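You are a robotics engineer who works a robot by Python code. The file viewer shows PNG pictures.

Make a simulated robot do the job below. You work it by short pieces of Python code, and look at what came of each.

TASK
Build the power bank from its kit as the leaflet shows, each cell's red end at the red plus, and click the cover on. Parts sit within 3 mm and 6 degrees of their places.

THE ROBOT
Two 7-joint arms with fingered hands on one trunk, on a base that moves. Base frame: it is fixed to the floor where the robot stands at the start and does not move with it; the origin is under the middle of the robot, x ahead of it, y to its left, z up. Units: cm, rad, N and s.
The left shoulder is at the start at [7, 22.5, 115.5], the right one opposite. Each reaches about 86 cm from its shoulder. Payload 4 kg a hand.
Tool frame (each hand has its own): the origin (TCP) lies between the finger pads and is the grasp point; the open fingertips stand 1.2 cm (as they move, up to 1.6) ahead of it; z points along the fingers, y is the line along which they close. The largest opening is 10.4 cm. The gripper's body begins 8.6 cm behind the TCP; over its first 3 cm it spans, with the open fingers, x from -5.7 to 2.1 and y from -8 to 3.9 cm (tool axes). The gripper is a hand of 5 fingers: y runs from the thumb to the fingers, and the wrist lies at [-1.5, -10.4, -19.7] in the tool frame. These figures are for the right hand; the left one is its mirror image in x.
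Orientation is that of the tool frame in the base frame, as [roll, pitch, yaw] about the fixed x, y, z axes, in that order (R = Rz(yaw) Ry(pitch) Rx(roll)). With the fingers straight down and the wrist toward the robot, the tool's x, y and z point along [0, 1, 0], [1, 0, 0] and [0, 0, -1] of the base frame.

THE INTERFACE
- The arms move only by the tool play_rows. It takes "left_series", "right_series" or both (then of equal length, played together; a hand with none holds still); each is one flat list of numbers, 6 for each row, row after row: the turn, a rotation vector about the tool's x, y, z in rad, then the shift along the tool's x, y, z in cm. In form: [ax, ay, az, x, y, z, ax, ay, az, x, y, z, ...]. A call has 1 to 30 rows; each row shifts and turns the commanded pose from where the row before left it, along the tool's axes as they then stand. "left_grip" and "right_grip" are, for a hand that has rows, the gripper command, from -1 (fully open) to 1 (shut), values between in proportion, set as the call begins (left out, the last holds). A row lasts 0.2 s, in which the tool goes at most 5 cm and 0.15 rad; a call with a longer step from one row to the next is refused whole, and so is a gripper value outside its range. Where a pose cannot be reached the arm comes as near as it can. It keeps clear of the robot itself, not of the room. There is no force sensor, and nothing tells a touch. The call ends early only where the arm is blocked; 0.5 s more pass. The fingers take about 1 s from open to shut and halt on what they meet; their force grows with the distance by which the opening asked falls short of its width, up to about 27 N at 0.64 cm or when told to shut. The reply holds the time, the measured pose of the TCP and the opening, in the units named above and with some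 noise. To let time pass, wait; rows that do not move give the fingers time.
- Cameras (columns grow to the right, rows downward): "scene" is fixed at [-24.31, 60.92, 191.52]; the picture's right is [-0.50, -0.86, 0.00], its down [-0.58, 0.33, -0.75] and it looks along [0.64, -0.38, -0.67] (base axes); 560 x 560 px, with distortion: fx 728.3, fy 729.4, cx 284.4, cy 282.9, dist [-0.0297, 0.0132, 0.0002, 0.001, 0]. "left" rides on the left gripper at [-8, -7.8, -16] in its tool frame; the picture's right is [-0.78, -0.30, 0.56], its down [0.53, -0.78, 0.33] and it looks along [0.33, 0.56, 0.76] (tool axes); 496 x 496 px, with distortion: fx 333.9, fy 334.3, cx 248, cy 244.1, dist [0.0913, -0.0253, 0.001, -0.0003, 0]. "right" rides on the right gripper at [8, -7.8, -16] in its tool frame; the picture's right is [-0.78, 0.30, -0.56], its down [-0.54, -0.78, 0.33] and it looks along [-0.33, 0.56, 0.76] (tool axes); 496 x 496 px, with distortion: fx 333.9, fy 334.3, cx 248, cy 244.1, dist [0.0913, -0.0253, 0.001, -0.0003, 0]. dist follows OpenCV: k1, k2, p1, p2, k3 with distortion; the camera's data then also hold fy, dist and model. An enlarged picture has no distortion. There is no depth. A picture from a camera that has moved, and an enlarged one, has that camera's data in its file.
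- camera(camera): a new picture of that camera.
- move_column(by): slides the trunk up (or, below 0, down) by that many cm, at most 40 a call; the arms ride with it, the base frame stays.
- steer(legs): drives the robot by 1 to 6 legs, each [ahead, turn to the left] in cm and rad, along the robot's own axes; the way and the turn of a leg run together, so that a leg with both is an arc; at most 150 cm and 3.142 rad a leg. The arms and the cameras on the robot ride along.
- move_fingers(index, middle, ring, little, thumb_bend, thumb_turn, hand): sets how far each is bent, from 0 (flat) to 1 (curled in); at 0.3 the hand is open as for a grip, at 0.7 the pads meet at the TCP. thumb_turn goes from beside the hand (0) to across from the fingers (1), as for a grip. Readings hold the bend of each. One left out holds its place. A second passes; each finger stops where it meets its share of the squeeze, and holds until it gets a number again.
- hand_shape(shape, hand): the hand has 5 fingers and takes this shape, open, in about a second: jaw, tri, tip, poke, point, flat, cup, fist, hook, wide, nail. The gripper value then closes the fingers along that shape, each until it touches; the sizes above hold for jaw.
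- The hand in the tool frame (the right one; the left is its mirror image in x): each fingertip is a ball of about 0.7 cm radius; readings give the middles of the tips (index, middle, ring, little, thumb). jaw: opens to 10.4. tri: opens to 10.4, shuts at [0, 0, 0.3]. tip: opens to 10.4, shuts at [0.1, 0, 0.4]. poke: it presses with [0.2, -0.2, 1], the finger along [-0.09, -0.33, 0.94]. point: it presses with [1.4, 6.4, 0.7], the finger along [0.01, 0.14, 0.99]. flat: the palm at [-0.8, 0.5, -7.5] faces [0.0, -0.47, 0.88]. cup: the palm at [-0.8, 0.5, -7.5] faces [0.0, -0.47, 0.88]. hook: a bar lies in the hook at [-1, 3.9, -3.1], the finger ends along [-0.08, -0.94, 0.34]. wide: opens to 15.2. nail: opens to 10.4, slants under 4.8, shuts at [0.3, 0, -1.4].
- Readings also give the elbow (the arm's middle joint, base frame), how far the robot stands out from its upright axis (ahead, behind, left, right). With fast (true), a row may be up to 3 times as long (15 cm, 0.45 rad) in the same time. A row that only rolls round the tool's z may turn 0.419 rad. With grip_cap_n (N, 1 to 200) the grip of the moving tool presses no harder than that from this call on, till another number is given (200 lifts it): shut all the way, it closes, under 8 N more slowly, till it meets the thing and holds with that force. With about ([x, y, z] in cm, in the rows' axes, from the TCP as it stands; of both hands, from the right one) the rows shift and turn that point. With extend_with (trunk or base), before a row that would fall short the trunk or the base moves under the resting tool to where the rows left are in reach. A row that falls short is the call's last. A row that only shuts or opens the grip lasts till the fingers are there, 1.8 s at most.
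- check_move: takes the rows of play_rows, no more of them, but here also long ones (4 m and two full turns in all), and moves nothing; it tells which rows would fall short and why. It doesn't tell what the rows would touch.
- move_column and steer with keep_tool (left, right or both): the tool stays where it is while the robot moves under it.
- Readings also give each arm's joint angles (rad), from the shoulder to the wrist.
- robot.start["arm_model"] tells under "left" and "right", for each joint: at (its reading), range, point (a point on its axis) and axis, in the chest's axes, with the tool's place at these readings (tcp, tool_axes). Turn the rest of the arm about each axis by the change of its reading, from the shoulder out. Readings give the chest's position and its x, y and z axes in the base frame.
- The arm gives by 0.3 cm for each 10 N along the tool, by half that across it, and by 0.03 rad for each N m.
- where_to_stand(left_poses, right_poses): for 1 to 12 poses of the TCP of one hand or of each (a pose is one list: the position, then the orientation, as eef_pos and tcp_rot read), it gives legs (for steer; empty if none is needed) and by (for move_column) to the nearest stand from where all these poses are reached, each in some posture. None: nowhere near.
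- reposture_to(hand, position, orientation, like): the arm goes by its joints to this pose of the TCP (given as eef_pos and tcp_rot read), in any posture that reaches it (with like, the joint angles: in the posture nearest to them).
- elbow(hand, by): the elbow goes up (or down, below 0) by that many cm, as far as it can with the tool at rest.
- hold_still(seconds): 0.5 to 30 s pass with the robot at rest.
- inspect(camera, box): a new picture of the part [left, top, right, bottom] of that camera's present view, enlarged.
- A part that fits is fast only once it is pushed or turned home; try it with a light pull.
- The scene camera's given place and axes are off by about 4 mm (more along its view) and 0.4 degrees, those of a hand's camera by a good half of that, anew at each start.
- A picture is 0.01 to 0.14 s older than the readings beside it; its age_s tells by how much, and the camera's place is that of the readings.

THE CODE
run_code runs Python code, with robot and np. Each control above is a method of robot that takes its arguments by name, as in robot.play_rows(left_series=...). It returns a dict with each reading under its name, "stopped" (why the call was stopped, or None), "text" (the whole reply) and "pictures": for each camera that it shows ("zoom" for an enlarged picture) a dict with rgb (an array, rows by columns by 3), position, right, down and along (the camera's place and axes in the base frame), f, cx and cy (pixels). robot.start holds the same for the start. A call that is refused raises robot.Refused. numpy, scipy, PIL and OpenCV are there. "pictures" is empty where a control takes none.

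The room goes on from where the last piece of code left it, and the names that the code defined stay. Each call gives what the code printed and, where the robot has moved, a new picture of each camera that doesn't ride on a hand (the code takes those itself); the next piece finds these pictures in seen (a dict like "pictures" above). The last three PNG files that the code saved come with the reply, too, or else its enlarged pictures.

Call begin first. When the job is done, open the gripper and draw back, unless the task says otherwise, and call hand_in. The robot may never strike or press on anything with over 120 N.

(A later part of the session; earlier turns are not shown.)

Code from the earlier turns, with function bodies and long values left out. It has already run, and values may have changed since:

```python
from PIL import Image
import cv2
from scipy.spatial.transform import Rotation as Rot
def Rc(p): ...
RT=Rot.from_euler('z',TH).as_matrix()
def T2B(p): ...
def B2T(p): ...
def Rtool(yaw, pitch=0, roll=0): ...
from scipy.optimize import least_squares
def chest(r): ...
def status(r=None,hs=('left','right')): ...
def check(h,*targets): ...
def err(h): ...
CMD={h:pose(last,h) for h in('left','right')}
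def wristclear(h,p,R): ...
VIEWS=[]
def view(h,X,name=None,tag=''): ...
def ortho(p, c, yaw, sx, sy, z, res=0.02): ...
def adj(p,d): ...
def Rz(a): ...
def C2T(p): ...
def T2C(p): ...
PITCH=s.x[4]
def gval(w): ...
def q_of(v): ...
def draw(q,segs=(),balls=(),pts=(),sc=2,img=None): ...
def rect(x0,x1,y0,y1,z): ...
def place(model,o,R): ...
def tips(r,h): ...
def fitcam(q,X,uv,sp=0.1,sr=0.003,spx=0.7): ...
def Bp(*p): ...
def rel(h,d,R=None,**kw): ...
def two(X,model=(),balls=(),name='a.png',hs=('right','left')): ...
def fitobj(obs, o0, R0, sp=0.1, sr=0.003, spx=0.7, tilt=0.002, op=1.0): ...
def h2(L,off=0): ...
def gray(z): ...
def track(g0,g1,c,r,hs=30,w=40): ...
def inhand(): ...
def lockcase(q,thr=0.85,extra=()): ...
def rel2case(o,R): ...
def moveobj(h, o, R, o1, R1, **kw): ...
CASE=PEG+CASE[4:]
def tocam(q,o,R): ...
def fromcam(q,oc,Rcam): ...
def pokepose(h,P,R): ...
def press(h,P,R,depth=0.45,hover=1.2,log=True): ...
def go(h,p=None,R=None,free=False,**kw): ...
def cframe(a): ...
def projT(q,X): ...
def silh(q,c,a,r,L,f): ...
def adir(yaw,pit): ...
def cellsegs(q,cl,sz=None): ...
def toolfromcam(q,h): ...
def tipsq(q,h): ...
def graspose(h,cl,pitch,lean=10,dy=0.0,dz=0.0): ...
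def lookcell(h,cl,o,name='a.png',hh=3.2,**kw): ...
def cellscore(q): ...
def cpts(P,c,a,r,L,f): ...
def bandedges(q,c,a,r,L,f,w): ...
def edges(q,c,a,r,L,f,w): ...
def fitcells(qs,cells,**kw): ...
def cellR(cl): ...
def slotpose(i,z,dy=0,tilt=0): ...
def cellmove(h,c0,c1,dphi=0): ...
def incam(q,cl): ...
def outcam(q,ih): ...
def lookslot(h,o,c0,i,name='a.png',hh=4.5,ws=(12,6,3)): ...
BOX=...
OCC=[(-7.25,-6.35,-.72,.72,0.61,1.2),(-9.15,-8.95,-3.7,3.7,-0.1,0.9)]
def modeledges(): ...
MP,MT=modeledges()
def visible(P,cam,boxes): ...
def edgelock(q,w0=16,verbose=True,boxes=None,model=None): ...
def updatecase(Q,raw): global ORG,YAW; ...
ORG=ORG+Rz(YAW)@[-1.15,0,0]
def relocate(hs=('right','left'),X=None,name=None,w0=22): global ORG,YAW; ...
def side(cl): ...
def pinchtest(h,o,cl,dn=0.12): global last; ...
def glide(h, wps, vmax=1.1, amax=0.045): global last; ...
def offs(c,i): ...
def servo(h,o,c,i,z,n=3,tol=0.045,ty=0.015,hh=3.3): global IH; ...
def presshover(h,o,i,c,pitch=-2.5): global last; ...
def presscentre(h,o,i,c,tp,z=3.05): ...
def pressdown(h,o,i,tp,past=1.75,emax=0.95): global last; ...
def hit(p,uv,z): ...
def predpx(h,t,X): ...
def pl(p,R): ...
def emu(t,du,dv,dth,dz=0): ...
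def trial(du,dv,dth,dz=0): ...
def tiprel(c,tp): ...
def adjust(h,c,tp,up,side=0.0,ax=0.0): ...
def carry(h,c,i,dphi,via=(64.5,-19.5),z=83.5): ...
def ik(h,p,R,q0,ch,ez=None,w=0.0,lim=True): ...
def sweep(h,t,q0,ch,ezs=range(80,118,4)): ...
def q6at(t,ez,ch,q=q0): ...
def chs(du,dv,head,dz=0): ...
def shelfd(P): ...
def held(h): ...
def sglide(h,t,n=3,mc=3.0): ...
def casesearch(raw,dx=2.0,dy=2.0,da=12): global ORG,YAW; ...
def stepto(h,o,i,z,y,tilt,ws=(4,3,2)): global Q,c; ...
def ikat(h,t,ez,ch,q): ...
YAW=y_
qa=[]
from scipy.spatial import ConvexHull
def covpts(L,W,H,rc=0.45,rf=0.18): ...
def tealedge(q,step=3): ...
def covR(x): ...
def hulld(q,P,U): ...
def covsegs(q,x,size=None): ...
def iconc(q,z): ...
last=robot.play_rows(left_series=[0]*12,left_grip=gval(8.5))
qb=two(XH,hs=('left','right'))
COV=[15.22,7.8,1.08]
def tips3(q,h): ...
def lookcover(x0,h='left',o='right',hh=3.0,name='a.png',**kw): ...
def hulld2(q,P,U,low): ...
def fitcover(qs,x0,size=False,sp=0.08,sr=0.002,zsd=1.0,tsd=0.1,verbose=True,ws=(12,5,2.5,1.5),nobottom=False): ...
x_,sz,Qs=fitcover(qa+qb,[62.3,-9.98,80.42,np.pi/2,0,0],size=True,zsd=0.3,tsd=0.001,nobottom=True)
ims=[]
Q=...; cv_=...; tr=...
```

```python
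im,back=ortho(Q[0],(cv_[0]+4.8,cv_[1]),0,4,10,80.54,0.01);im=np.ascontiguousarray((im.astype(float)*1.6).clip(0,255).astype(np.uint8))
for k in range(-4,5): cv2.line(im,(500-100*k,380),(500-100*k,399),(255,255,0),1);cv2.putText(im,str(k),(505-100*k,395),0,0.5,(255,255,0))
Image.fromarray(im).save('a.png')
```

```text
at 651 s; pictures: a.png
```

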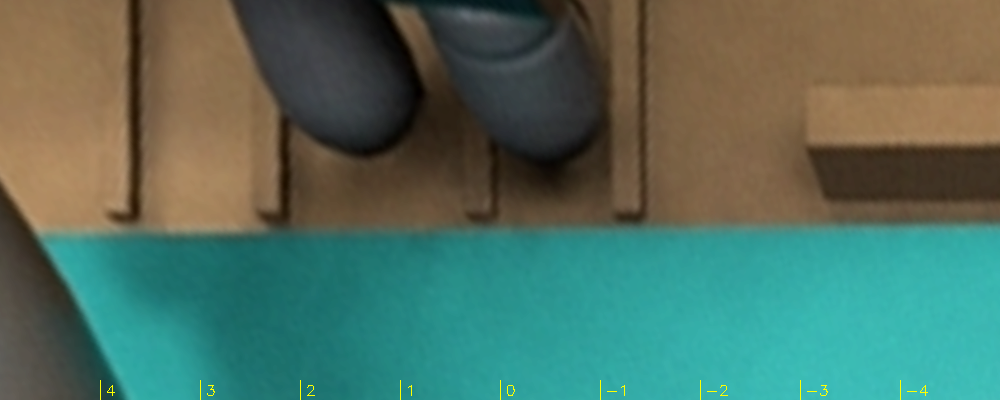

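```python
rel('left',[0,0.3,0],Rtool(0.5,-0.5,0),step=0.3)
rel('left',[0,0,-0.5],step=0.2);print(err('left'))
cv_,tr,Q=lookcover(cv_,zsd=0.03,tsd=0.002,nobottom=True,hh=2.2)
```

```text
(array([0.002, 0.201, 0.213]), array([-0.231,  0.177,  0.073]))
cover [64.253 -9.879 80.413] [90.546  0.025 -0.121] size [15.22  7.8   1.08] inl [(230, 359, 0.1), (157, 262, 0.28)]
tips in cover (index,middle,thumb) [array([-0.371, -5.134,  0.835]), array([ 1.409, -5.225,  0.916]), array([0.477, 4.876, 0.965])]
at 653 s; pictures: scene, a.png
```

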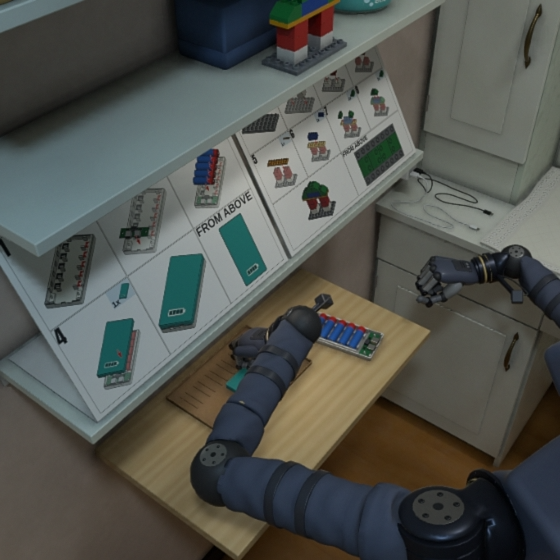

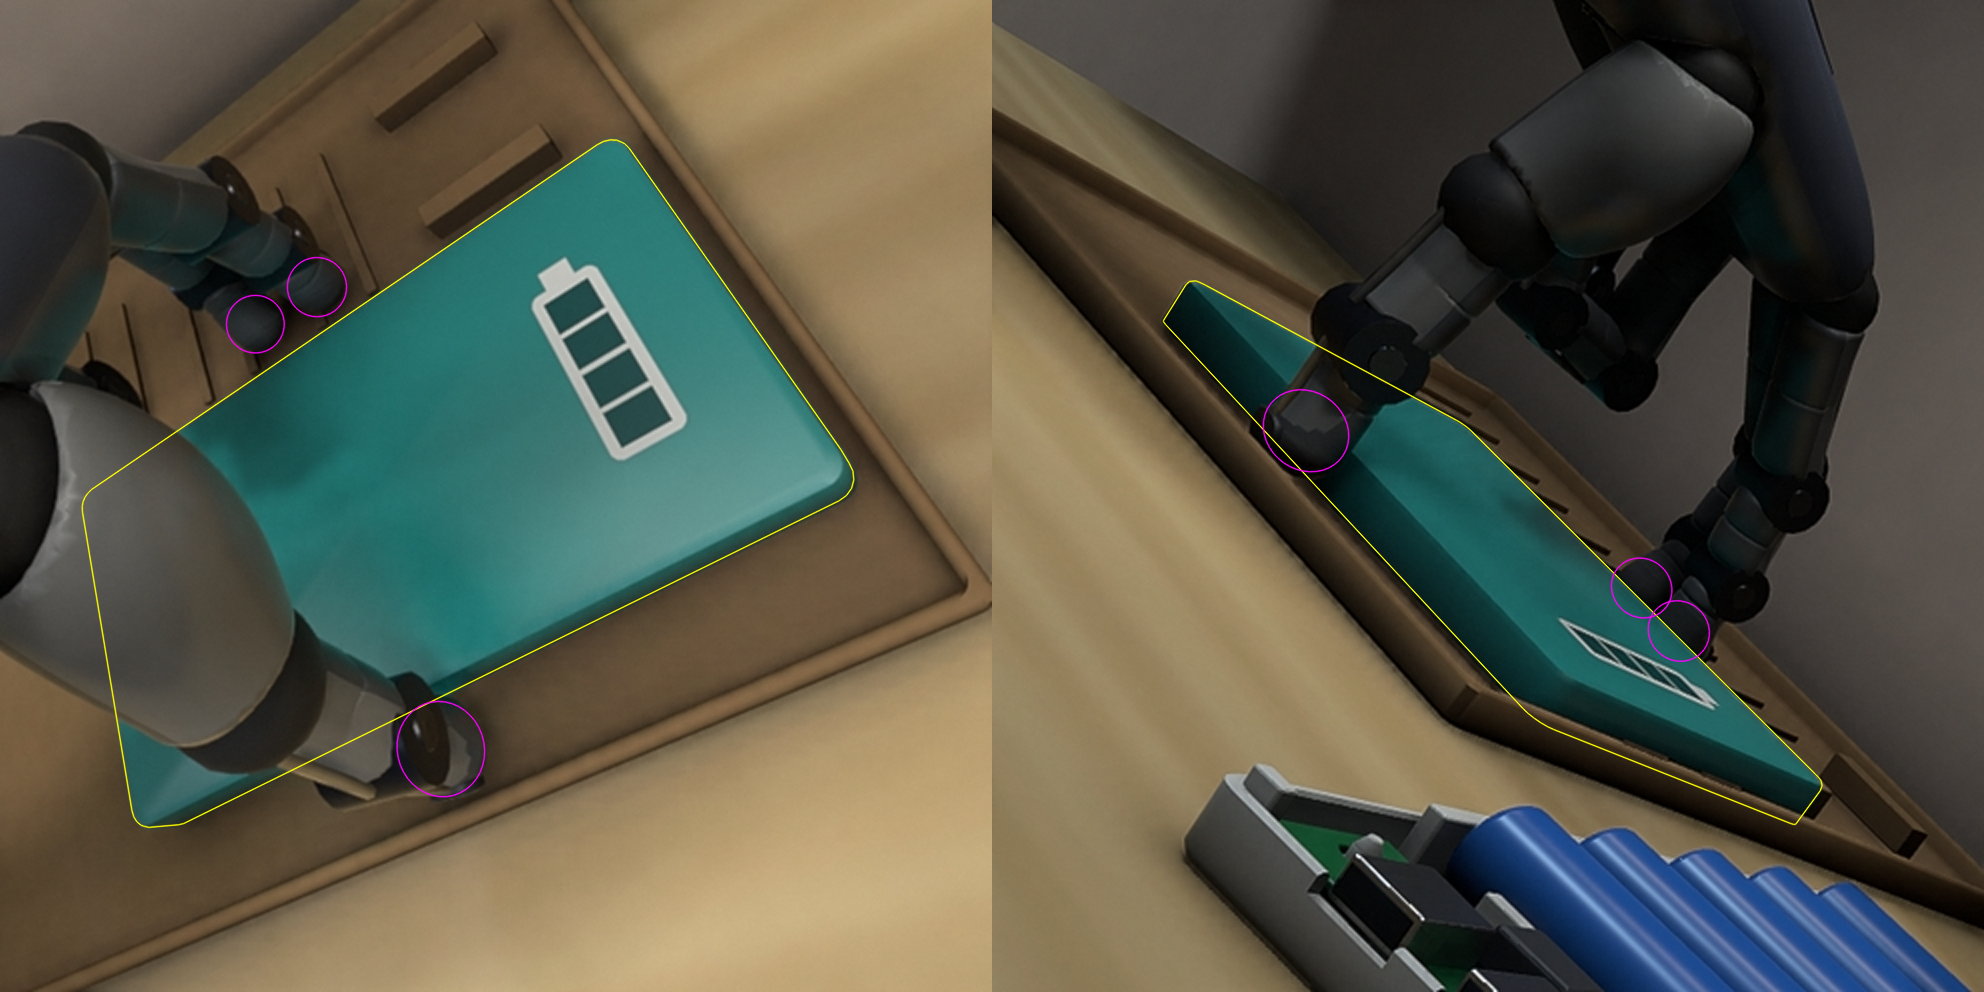

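```python
rel('left',[-0.1,-0.13,-0.15],step=0.2);print(err('left'))
cv_,tr,Q=lookcover(cv_,zsd=0.03,tsd=0.002,nobottom=True,hh=2.2,name='b.png')
last=robot.play_rows(left_series=[0]*6,left_grip=1,grip_cap_n=7)
last=robot.play_rows(left_series=[0]*12);print(last['left_width'],last['left_fingertips'],err('left'))
cv_,tr,Q=lookcover(cv_,zsd=0.1,tsd=0.01,nobottom=True,hh=2.2)
```

```text
(array([0.107, 0.134, 0.233]), array([-0.231,  0.177,  0.073]))
cover [64.095 -9.93  80.411] [90.526  0.025 -0.131] size [15.22  7.8   1.08] inl [(228, 378, 0.09), (155, 276, 0.27)]
tips in cover (index,middle,thumb) [array([-0.495, -5.095,  0.722]), array([ 1.286, -5.185,  0.803]), array([0.346, 4.915, 0.875])]
7.37 [[-0.89, 4.33, 0.43], [0.86, 4.43, 0.4], [2.44, -0.55, -6.49], [3.67, -0.67, -6.94], [-0.08, -4.52, 0.35]] (array([0.12 , 0.139, 0.243]), array([-0.116,  0.178,  0.074]))
cover [64.374 -9.934 80.416] [90.309 -0.103 -0.034] size [15.22  7.8   1.08] inl [(216, 389, 0.17), (157, 275, 0.19)]
tips in cover (index,middle,thumb) [array([-0.483, -4.238,  0.722]), array([ 1.268, -4.332,  0.747]), array([0.297, 4.615, 0.772])]
at 656 s; pictures: scene, b.png, a.png
```

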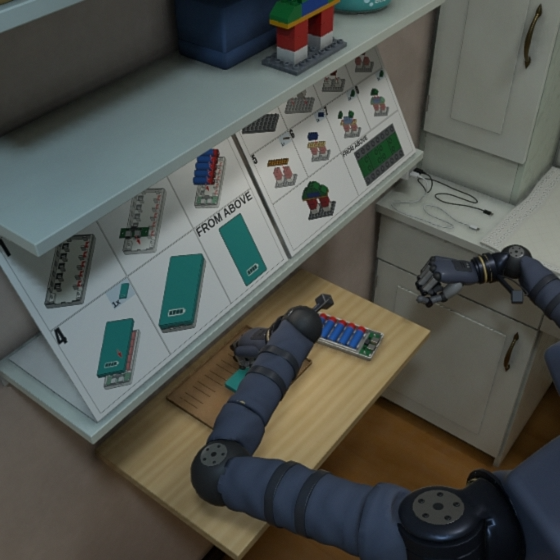

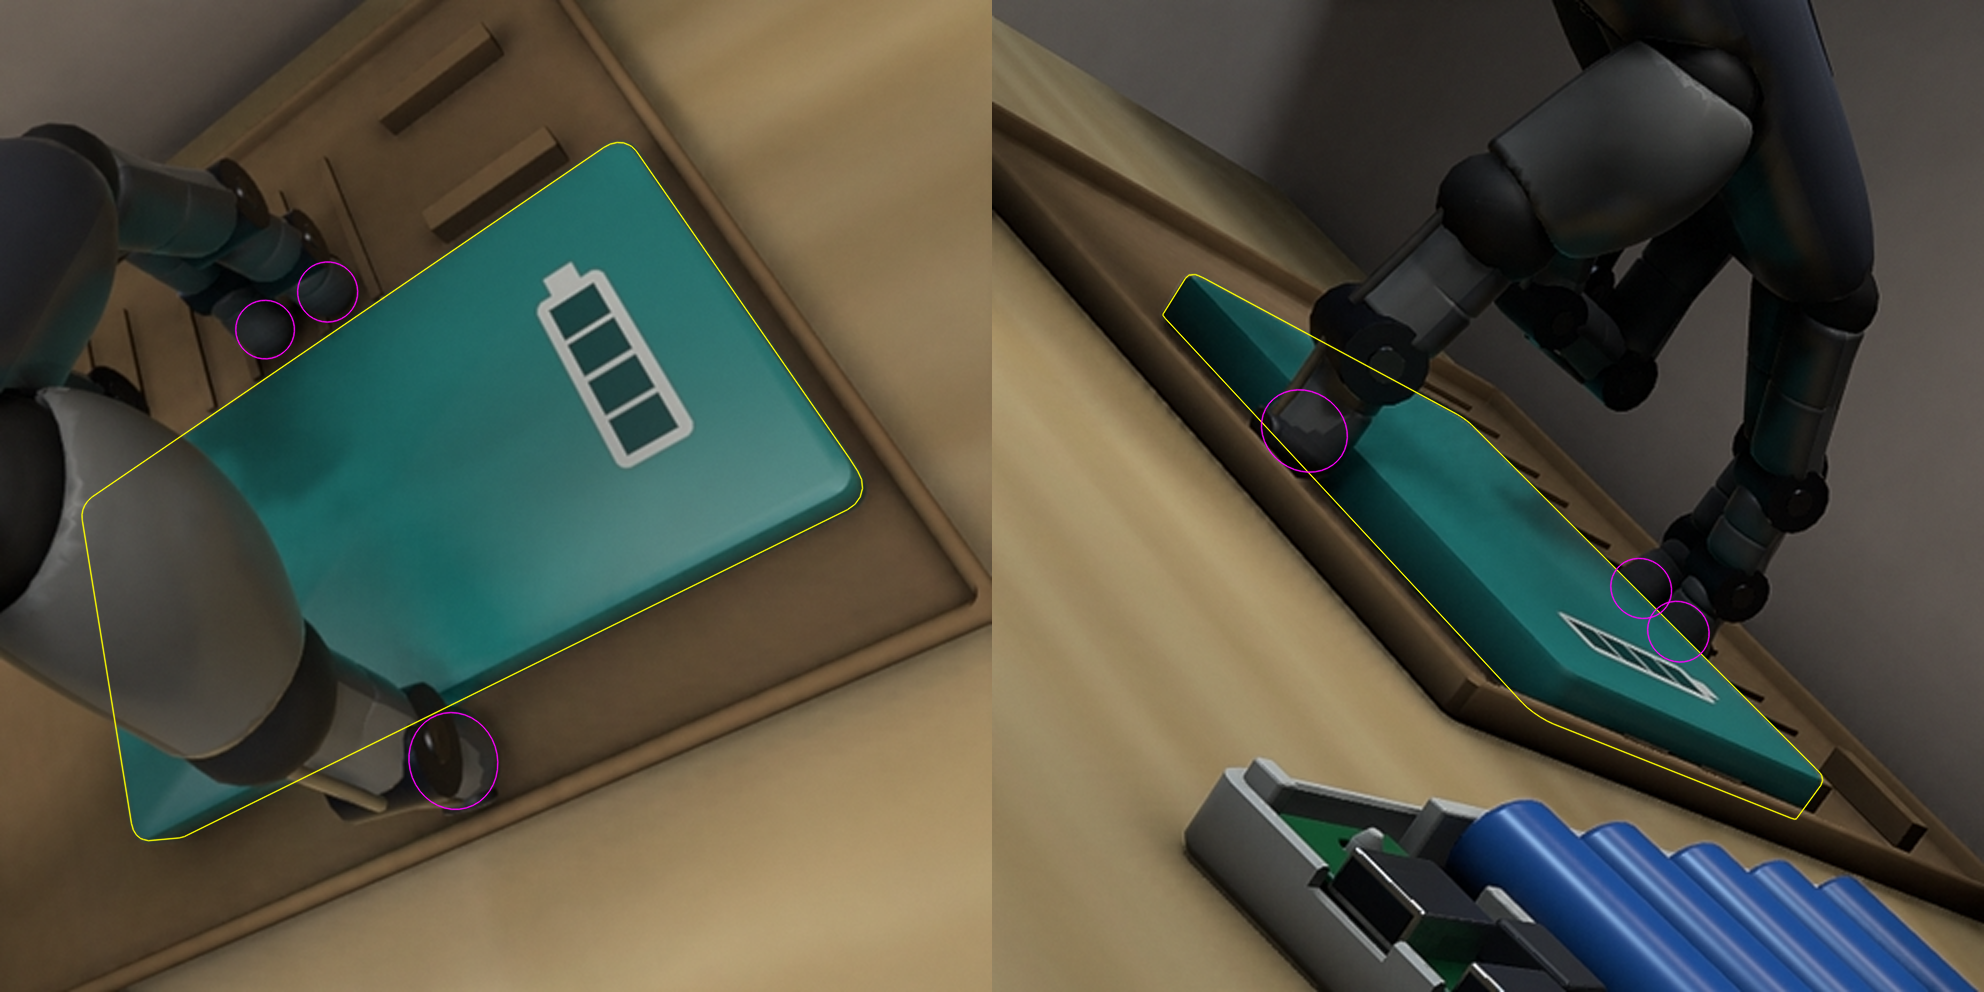

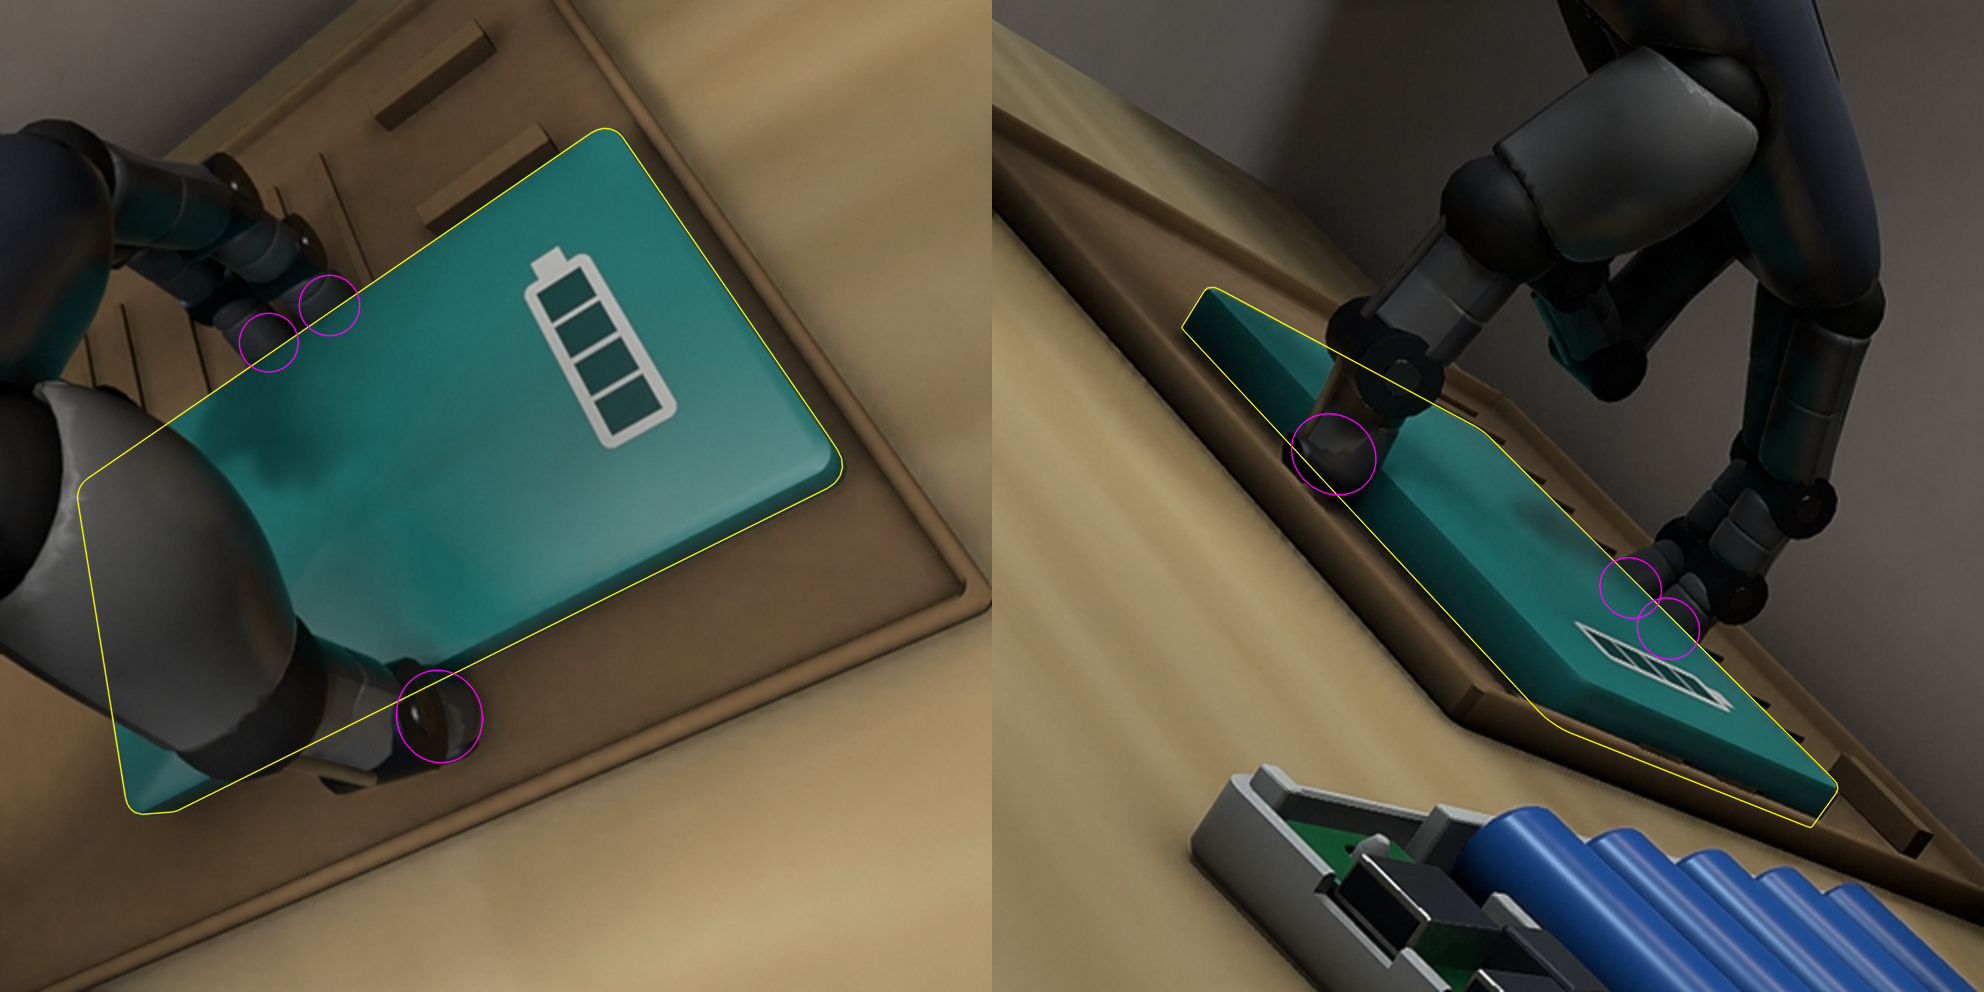

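```python
def covin(q,x): return Rc(q).T@(T2B(x[:3])-q['position']),Rc(q).T@RT@covR(x)
def covout(q,I):
    R=RT.T@Rc(q)@I[1];e=Rot.from_matrix(R).as_euler('xyz');return np.r_[B2T(q['position']+Rc(q)@I[0]),e[2],e[0],e[1]]
rel('left',[0,0,1.0],step=0.25);print(last['left_width'],err('left'))
cv_,tr,Q=lookcover(cv_+[0,0,0.85,0,0,0],zsd=0.5,tsd=0.05,hh=2.2);I1=covin(Q[0],cv_)
last=robot.hold_still(seconds=6)
cv_,tr,Q=lookcover(cv_,zsd=0.5,tsd=0.05,hh=2.2);I2=covin(Q[0],cv_);print('slip',I2[0]-I1[0],np.degrees(Rot.from_matrix(I1[1].T@I2[1]).as_rotvec()),last['left_width'])
```

```text
7.36 (array([0.135, 0.046, 0.003]), array([-0.174,  0.178,  0.131]))
cover [64.32  -9.924 81.29 ] [90.222 -0.194  1.09 ] size [15.22  7.8   1.08] inl [(218, 366, 0.13), (188, 314, 0.16)]
tips in cover (index,middle,thumb) [array([-0.509, -4.211,  0.813]), array([ 1.263, -4.373,  0.743]), array([0.282, 4.573, 0.775])]
cover [64.322 -9.944 81.242] [89.749  0.055 -0.441] size [15.22  7.8   1.08] inl [(225, 398, 0.14), (181, 286, 0.1)]
tips in cover (index,middle,thumb) [array([-0.557, -4.222,  0.807]), array([ 1.335, -4.368,  0.758]), array([0.279, 4.569, 0.775])]
slip [0.031 0.01  0.012] [ 0.273 -1.551 -0.483] 7.53
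at 663 s; pictures: scene, a.png
```

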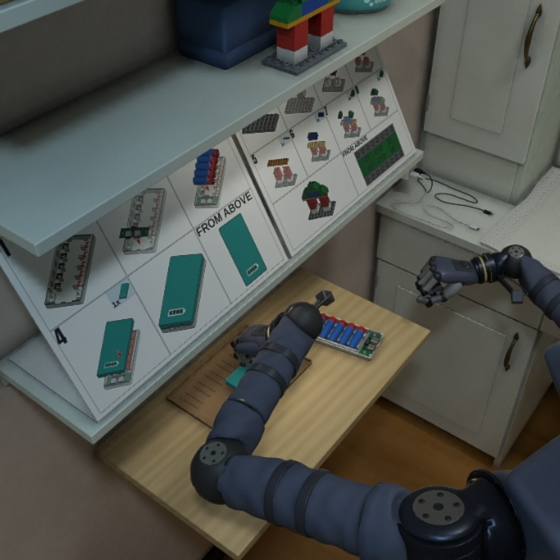

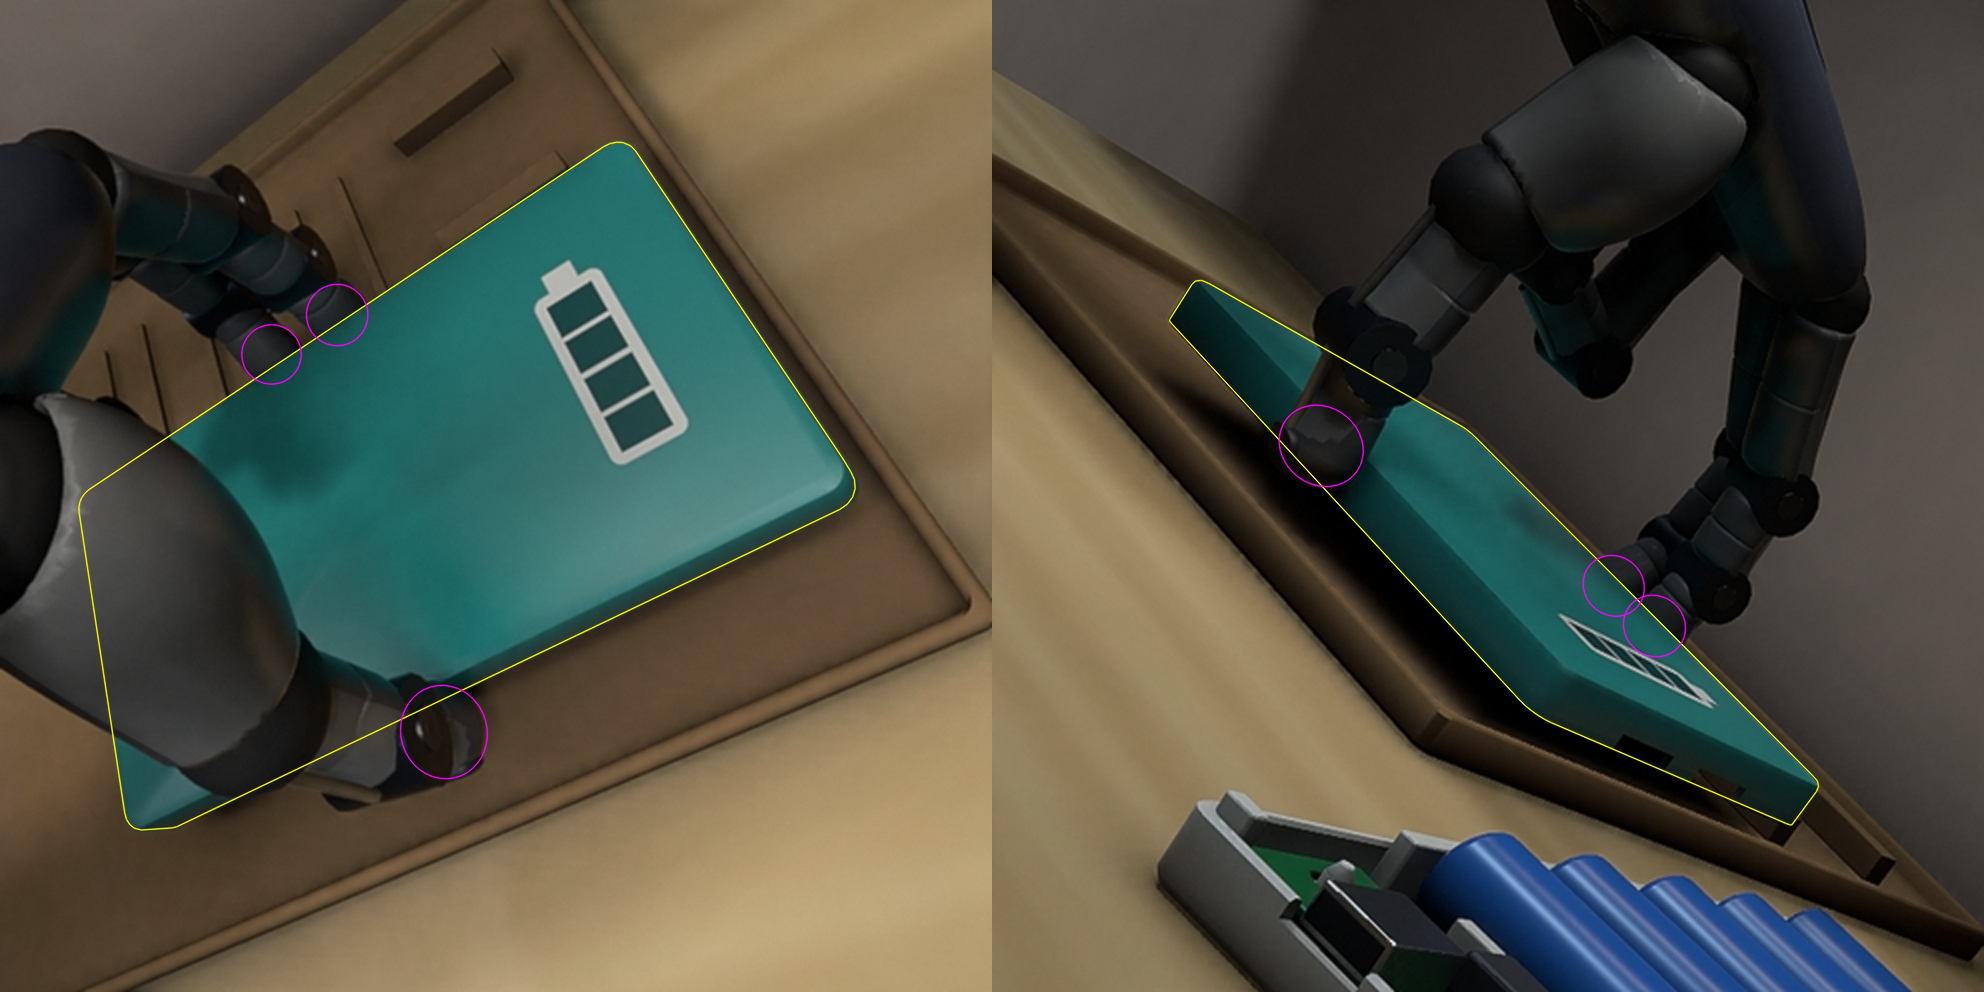

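```python
last=robot.hold_still(seconds=6)
cv_,tr,Q=lookcover(cv_,zsd=0.5,tsd=0.05,hh=2.2);I3=covin(Q[0],cv_);print('slip',I3[0]-I2[0],np.degrees(Rot.from_matrix(I2[1].T@I3[1]).as_rotvec()),last['left_width'],last['left_fingertips'])
def covmove(h,x0,x1):
    dR=RT@covR(x1)@covR(x0).T@RT.T;p0,R0=CMD[h]
    return B2T(T2B(x1[:3])+dR@(p0-T2B(x0[:3]))),dR@R0
CX=(-9.15+6.08)/2
def covgoal(z,dx=0,dy=0,rx=0,ry=0,dyaw=0): return np.r_[C2T([CX+dx,dy,z]),YAW+np.radians(dyaw),np.radians(rx),np.radians(ry)]
g=covgoal(2.7);pu=covmove('left',cv_,np.r_[cv_[:2],82.4,cv_[3],0,0]);mid=covmove('left',cv_,np.r_[60,-19,83.0,(cv_[3]+YAW)/2,0,0]);tS=covmove('left',cv_,g)
print(check('left',pu,mid,tS,covmove('left',cv_,covgoal(0.5))).split('\n')[0])
for t in(pu,mid,tS): print(t[0],wristclear('left',*t),[ikat('left',t,ez,chest(last),last['left_joint angles']) for ez in(98,)])
```

```text
cover [64.301 -9.953 81.286] [90.218  0.307  0.332] size [15.22  7.8   1.08] inl [(215, 384, 0.11), (189, 318, 0.16)]
tips in cover (index,middle,thumb) [array([-0.426, -4.239,  0.71 ]), array([ 1.293, -4.18 ,  0.755]), array([0.322, 4.545, 0.712])]
slip [-0.007 -0.005 -0.055] [0.246 0.781 0.47 ] 7.21 [[-0.87, 4.26, 0.43], [0.85, 4.21, 0.39], [2.52, -0.38, -6.47], [3.68, -0.6, -6.97], [-0.08, -4.52, 0.35]]
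every row is in reach
[64.165 -9.577 83.553] (array([ 53.476,  -8.283, 103.112]), 3.508682149153967) [(array([ 1.17,  0.71, -1.13,  1.63,  0.63, -1.61,  1.31]), 0.0, array([45.7, 21.4, 98. ]), array([ 53.4,  -8.3, 103.1]))]
[ 60.137 -18.623  84.153] (array([ 52.758, -10.783, 103.712]), 3.096957353566266) [(array([ 1.19,  0.64, -1.13,  1.6 ,  0.83, -1.28,  0.74]), 0.0, array([46., 19., 98.]), array([ 52.7, -10.8, 103.7]))]
[ 57.424 -27.748  84.146] (array([ 56.782, -17.001, 103.705]), 2.7949088542229363) [(array([ 1.23,  0.41, -1.08,  1.24,  1.24, -1.13, -0.14]), 0.0, array([45.6, 11.4, 98. ]), array([ 56.8, -17. , 103.7]))]
at 669 s; pictures: scene, a.png
```

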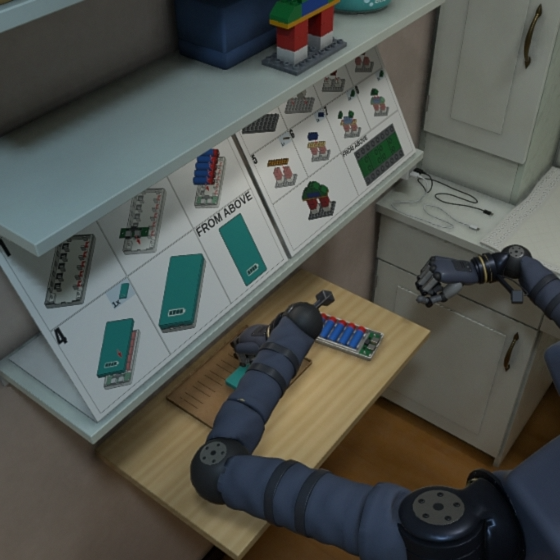

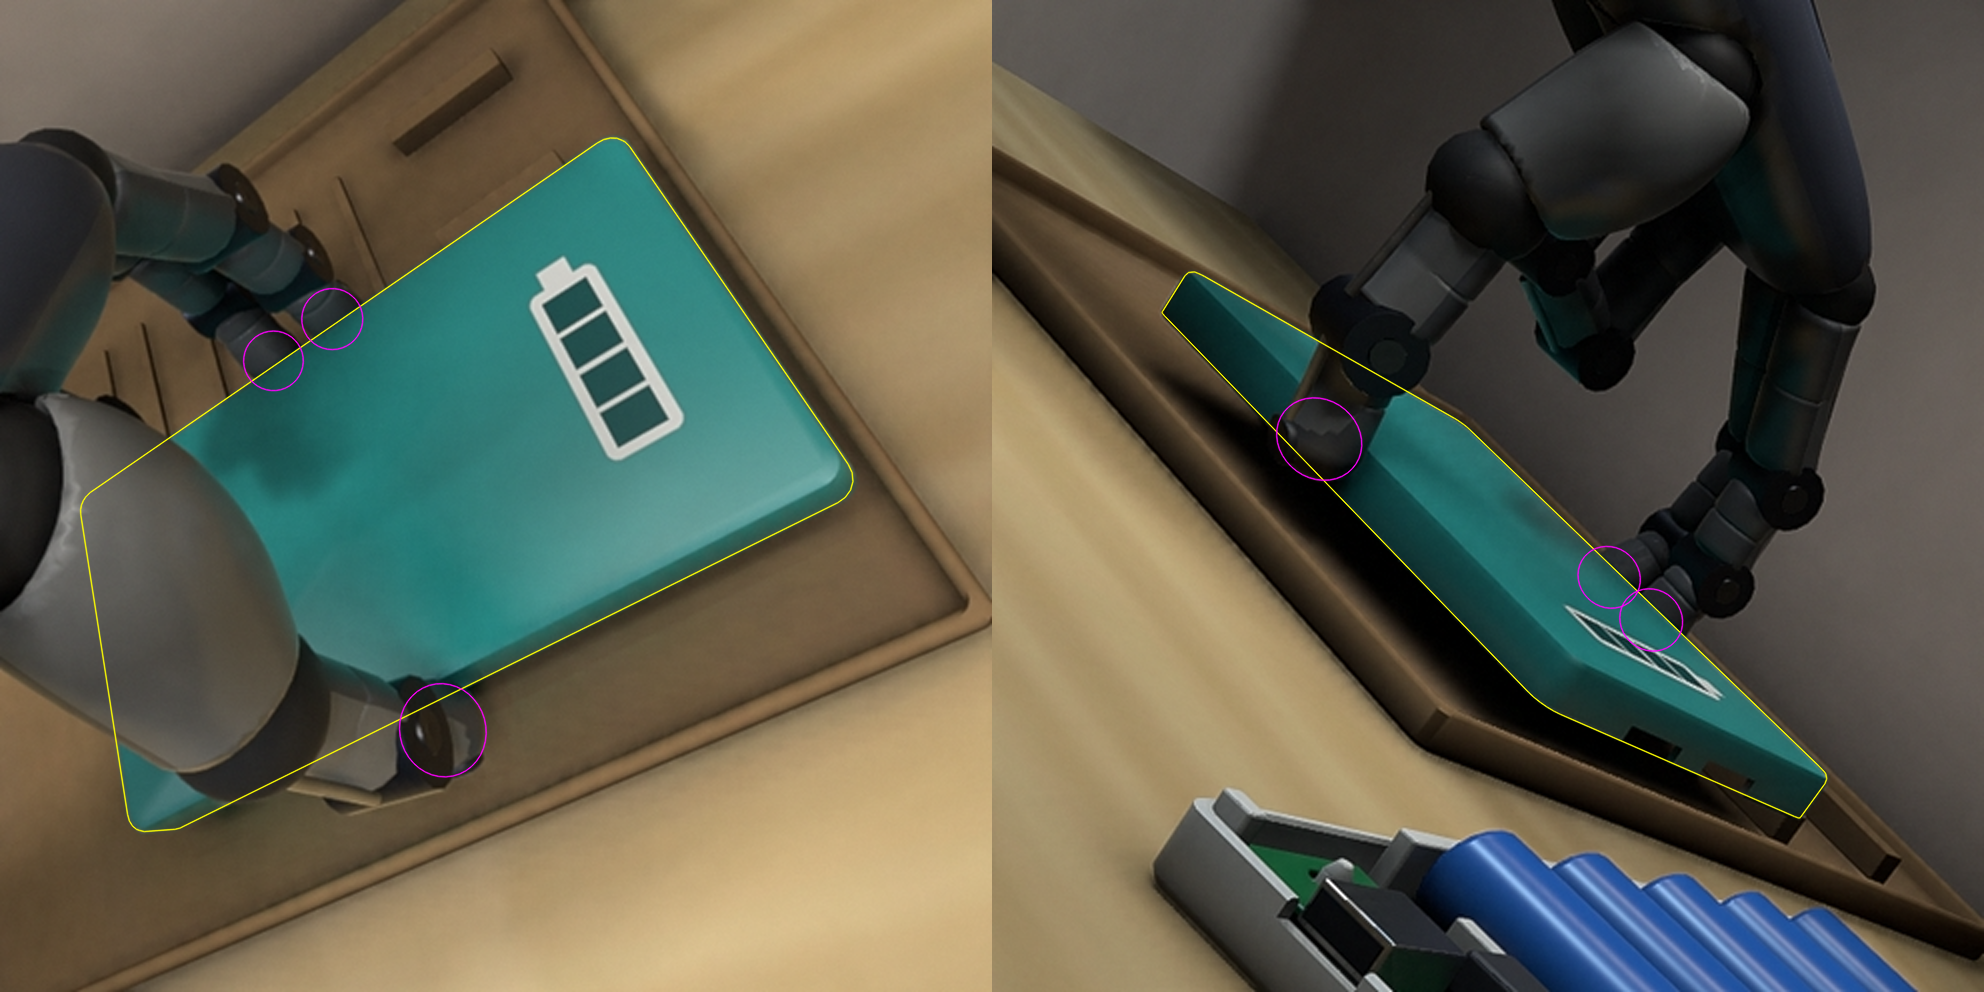

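```python
IC=I3
glide('left',[pu])
if last['left_width']>7 and sglide('left',mid,1,mc=2) and last['left_width']>7: sglide('left',tS,1,mc=2)
status(hs=['left'])
def lookfit(x0=None,name='a.png',zc=None,ws=(12,5,2.5,1.5),hs=('left','right'),w0=14):
    X=[C2T([x,y,z]) for x in(-9.6,6.5) for y in(-4.4,4.4) for z in(-0.3,3.6)];raw=[]
    for k in hs: view(k,X,None,'x');raw.append(q_of(VIEWS[-1]))
    xr=covout(raw[0],IC) if x0 is None else x0;m=T2C(xr[:3])
    occ=BOX+OCC+[((i-2)*PITCH-0.85,(i-2)*PITCH+0.85,-3.25,3.25,0.2,1.7) for i in range(5)]+[(m[0]-7.7,m[0]+7.7,m[1]-4,m[1]+4,m[2]-0.03,m[2]+1.1)]
    qs=[edgelock(q,w0,boxes=occ) for q in raw]
    x0=covout(qs[0],IC) if x0 is None else x0
    x,sz,Q=fitcover(qs,x0,sp=0.01,sr=0.0003,ws=ws,verbose=False);d=T2C(x[:3])-[CX,0,0]
    print('cover in case',d,'yaw,roll,pitch',np.degrees([x[3]-YAW,x[4],x[5]]),'pred',T2C(x0[:3])-[CX,0,0])
    Image.fromarray(np.hstack([draw(q,covsegs(q,x)+place(CASE[4:5],ORG,Rz(YAW)),pts=q0_['_X'][::6]) for q,q0_ in zip(Q,qs)])).save(name);return x,Q
cv_,Q=lookfit()
```

```text
glide left 7.21 clear 3.5 elbow [ 46.272  21.943 100.33 ] [ 0.11  -0.021 -0.073] [-0.161  0.201  0.073]
glide left 7.21 clear 3.1 elbow [ 46.613  19.622 100.38 ] [ 0.089 -0.239 -0.063] [-0.048  0.374  0.205]
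glide left 7.21 clear 2.7 elbow [ 46.378  12.349 100.48 ] [0.062 0.081 0.114] [-0.035  0.038 -0.064]
left tcp [ 57.486 -27.667  84.26 ] yaw -79.2 z [0.008, -0.013, -1.0] w 7.21 wrist [ 56.905 -17.047 103.835] elbow [ 46.312  11.941 100.322] q [1.316, 0.443, -1.232, 1.234, 1.344, -1.045, -0.115]
base [-3.54, -0.09, -0.152] chest [ -3.308   1.395 107.39 ] stopped None t 678.7
edgelock shift [ 5. -4.] pts 123 of 186 med res 0.48 [-0.164  0.082 -0.129] [-0.01  -0.031  0.499]
edgelock shift [0. 5.] pts 440 of 516 med res 0.48 [-0.186 -0.231  0.172] [-0.042  0.208 -0.245]
cover in case [0.266 0.145 2.867] yaw,roll,pitch [-0.492 -0.12  -0.349] pred [0.285 0.177 2.968]
at 679 s; pictures: scene, a.png
```

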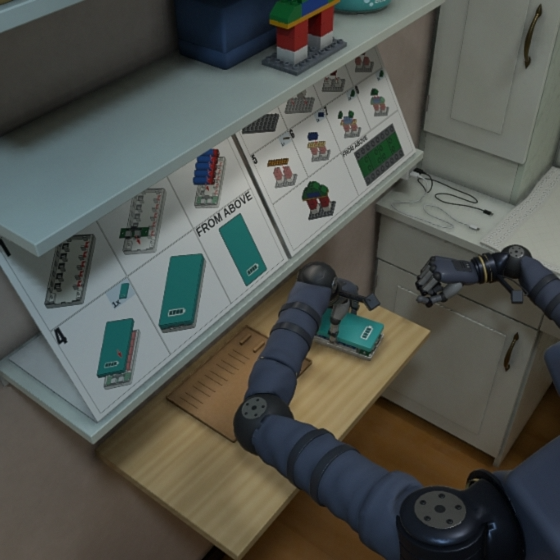

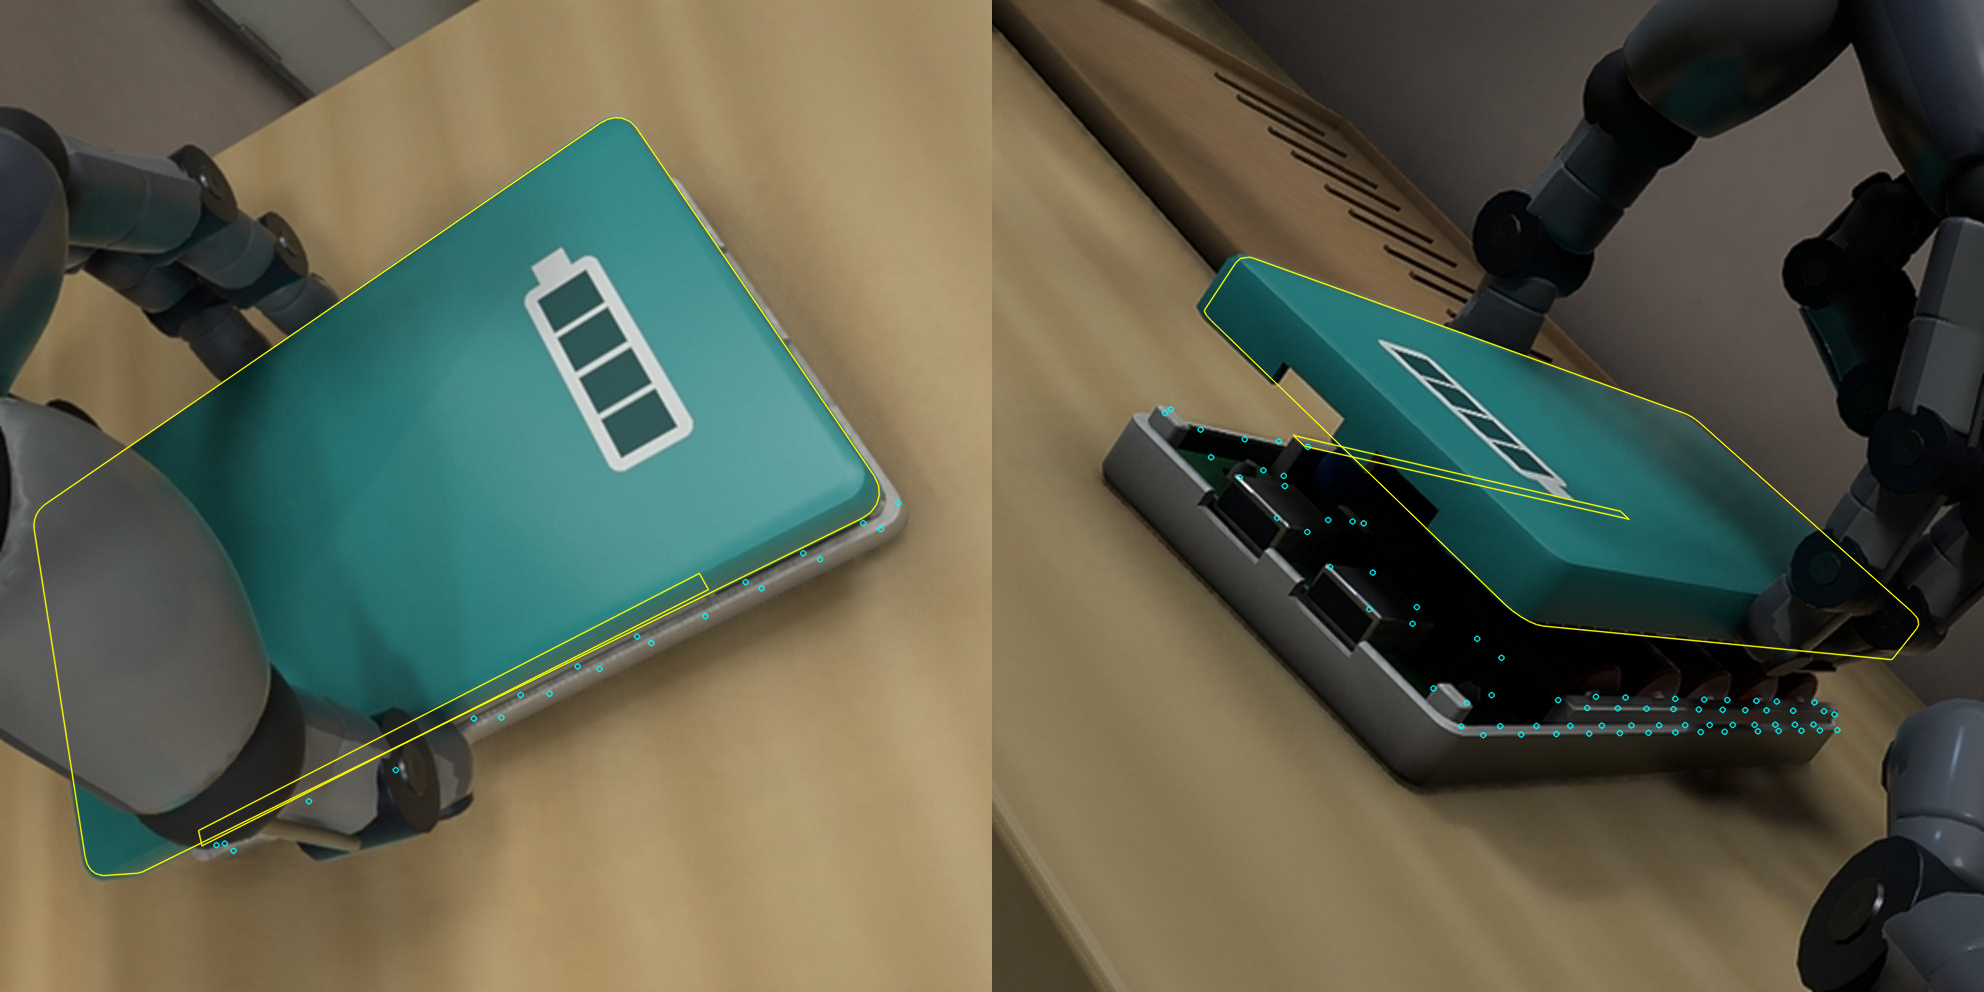

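```python
def casesil(q):
    P=covpts(15.22,7.8,1.19,rc=0.5,rf=0.15);P[:,2]=0.9-P[:,2];P[:,0]+=CX
    h=ConvexHull(projT(q,ORG+P@Rz(YAW).T)).vertices;A=P[h];B=P[np.roll(h,-1)];mp=[];mt=[]
    for a,b in zip(A,B):
        L=np.linalg.norm(b-a)
        if L<0.08 or (a[2]>0.89 and b[2]>0.89): continue
        n=max(1,int(L/(0.07 if abs(a[2]-b[2])>0.5 else 0.3)))
        for s in(np.arange(n)+0.5)/n: p=a+(b-a)*s;p=p+np.r_[(p[:2]-[CX,0])*0.002,0];mp.append(p);mt.append((b-a)/L)
    for y in list(np.arange(-3.3,-1.9,0.1))+list(np.arange(2.0,3.35,0.1)):
        for x in(-9.15,-8.95): mp.append([x,y,0.905]);mt.append([0,1,0])
    return np.array(mp,float),np.array(mt,float)
def lock3(q,m,w0=14,verbose=True):
    cover=[(m[0]-7.7,m[0]+7.7,m[1]-4,m[1]+4,m[2]-0.03,m[2]+1.1)]
    occ=BOX+OCC+[((i-2)*PITCH-0.85,(i-2)*PITCH+0.85,-3.25,3.25,0.2,1.7) for i in range(5)]+cover
    cp=T2C(B2T(q['position']));ok=visible(MP,cp,occ)&((abs(MP[:,1])>3.55)|(MP[:,0]<-8.5));sp_,st=casesil(q);o2=visible(sp_,cp,cover)
    return edgelock(q,w0,verbose=verbose,boxes=[(50,51,50,51,0,1)],model=(np.vstack([MP[ok],sp_[o2]]),np.vstack([MT[ok],st[o2]])))
def lookfit(x0=None,name='a.png',ws=(12,5,2.5,1.5),hs=('left','right'),w0=12):
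    global RAW
    X=[C2T([x,y,z]) for x in(-9.6,6.5) for y in(-4.4,4.4) for z in(-0.3,3.2)];raw=[]
    for k in hs: view(k,X,None,'x');raw.append(q_of(VIEWS[-1]))
    xr=covout(raw[0],IC) if x0 is None else x0;m=T2C(xr[:3]);RAW=raw
    qs=[lock3(q,m,w0) for q in raw]
    x0=covout(qs[0],IC) if x0 is None else x0
    x,sz,Q=fitcover(qs,x0,sp=0.01,sr=0.0003,ws=ws,verbose=False);d=T2C(x[:3])-[CX,0,0]
    print('cover in case',d,'yaw,roll,pitch',np.degrees([x[3]-YAW,x[4],x[5]]),'pred',T2C(x0[:3])-[CX,0,0])
    Image.fromarray(np.hstack([draw(q,covsegs(q,x),pts=q0_['_X'][::4]) for q,q0_ in zip(Q,qs)])).save(name);return x,Q
cv_,Q=lookfit()
```

```text
edgelock shift [-3. -5.] pts 194 of 295 med res 0.52 [ 0.089  0.162 -0.009] [-0.023  0.017 -0.095]
edgelock shift [-1.  5.] pts 443 of 499 med res 0.51 [-0.186 -0.238  0.07 ] [-0.076  0.233 -0.091]
cover in case [0.127 0.281 2.789] yaw,roll,pitch [-0.063  0.423  0.036] pred [0.127 0.251 2.682]
at 679 s; pictures: a.png
```

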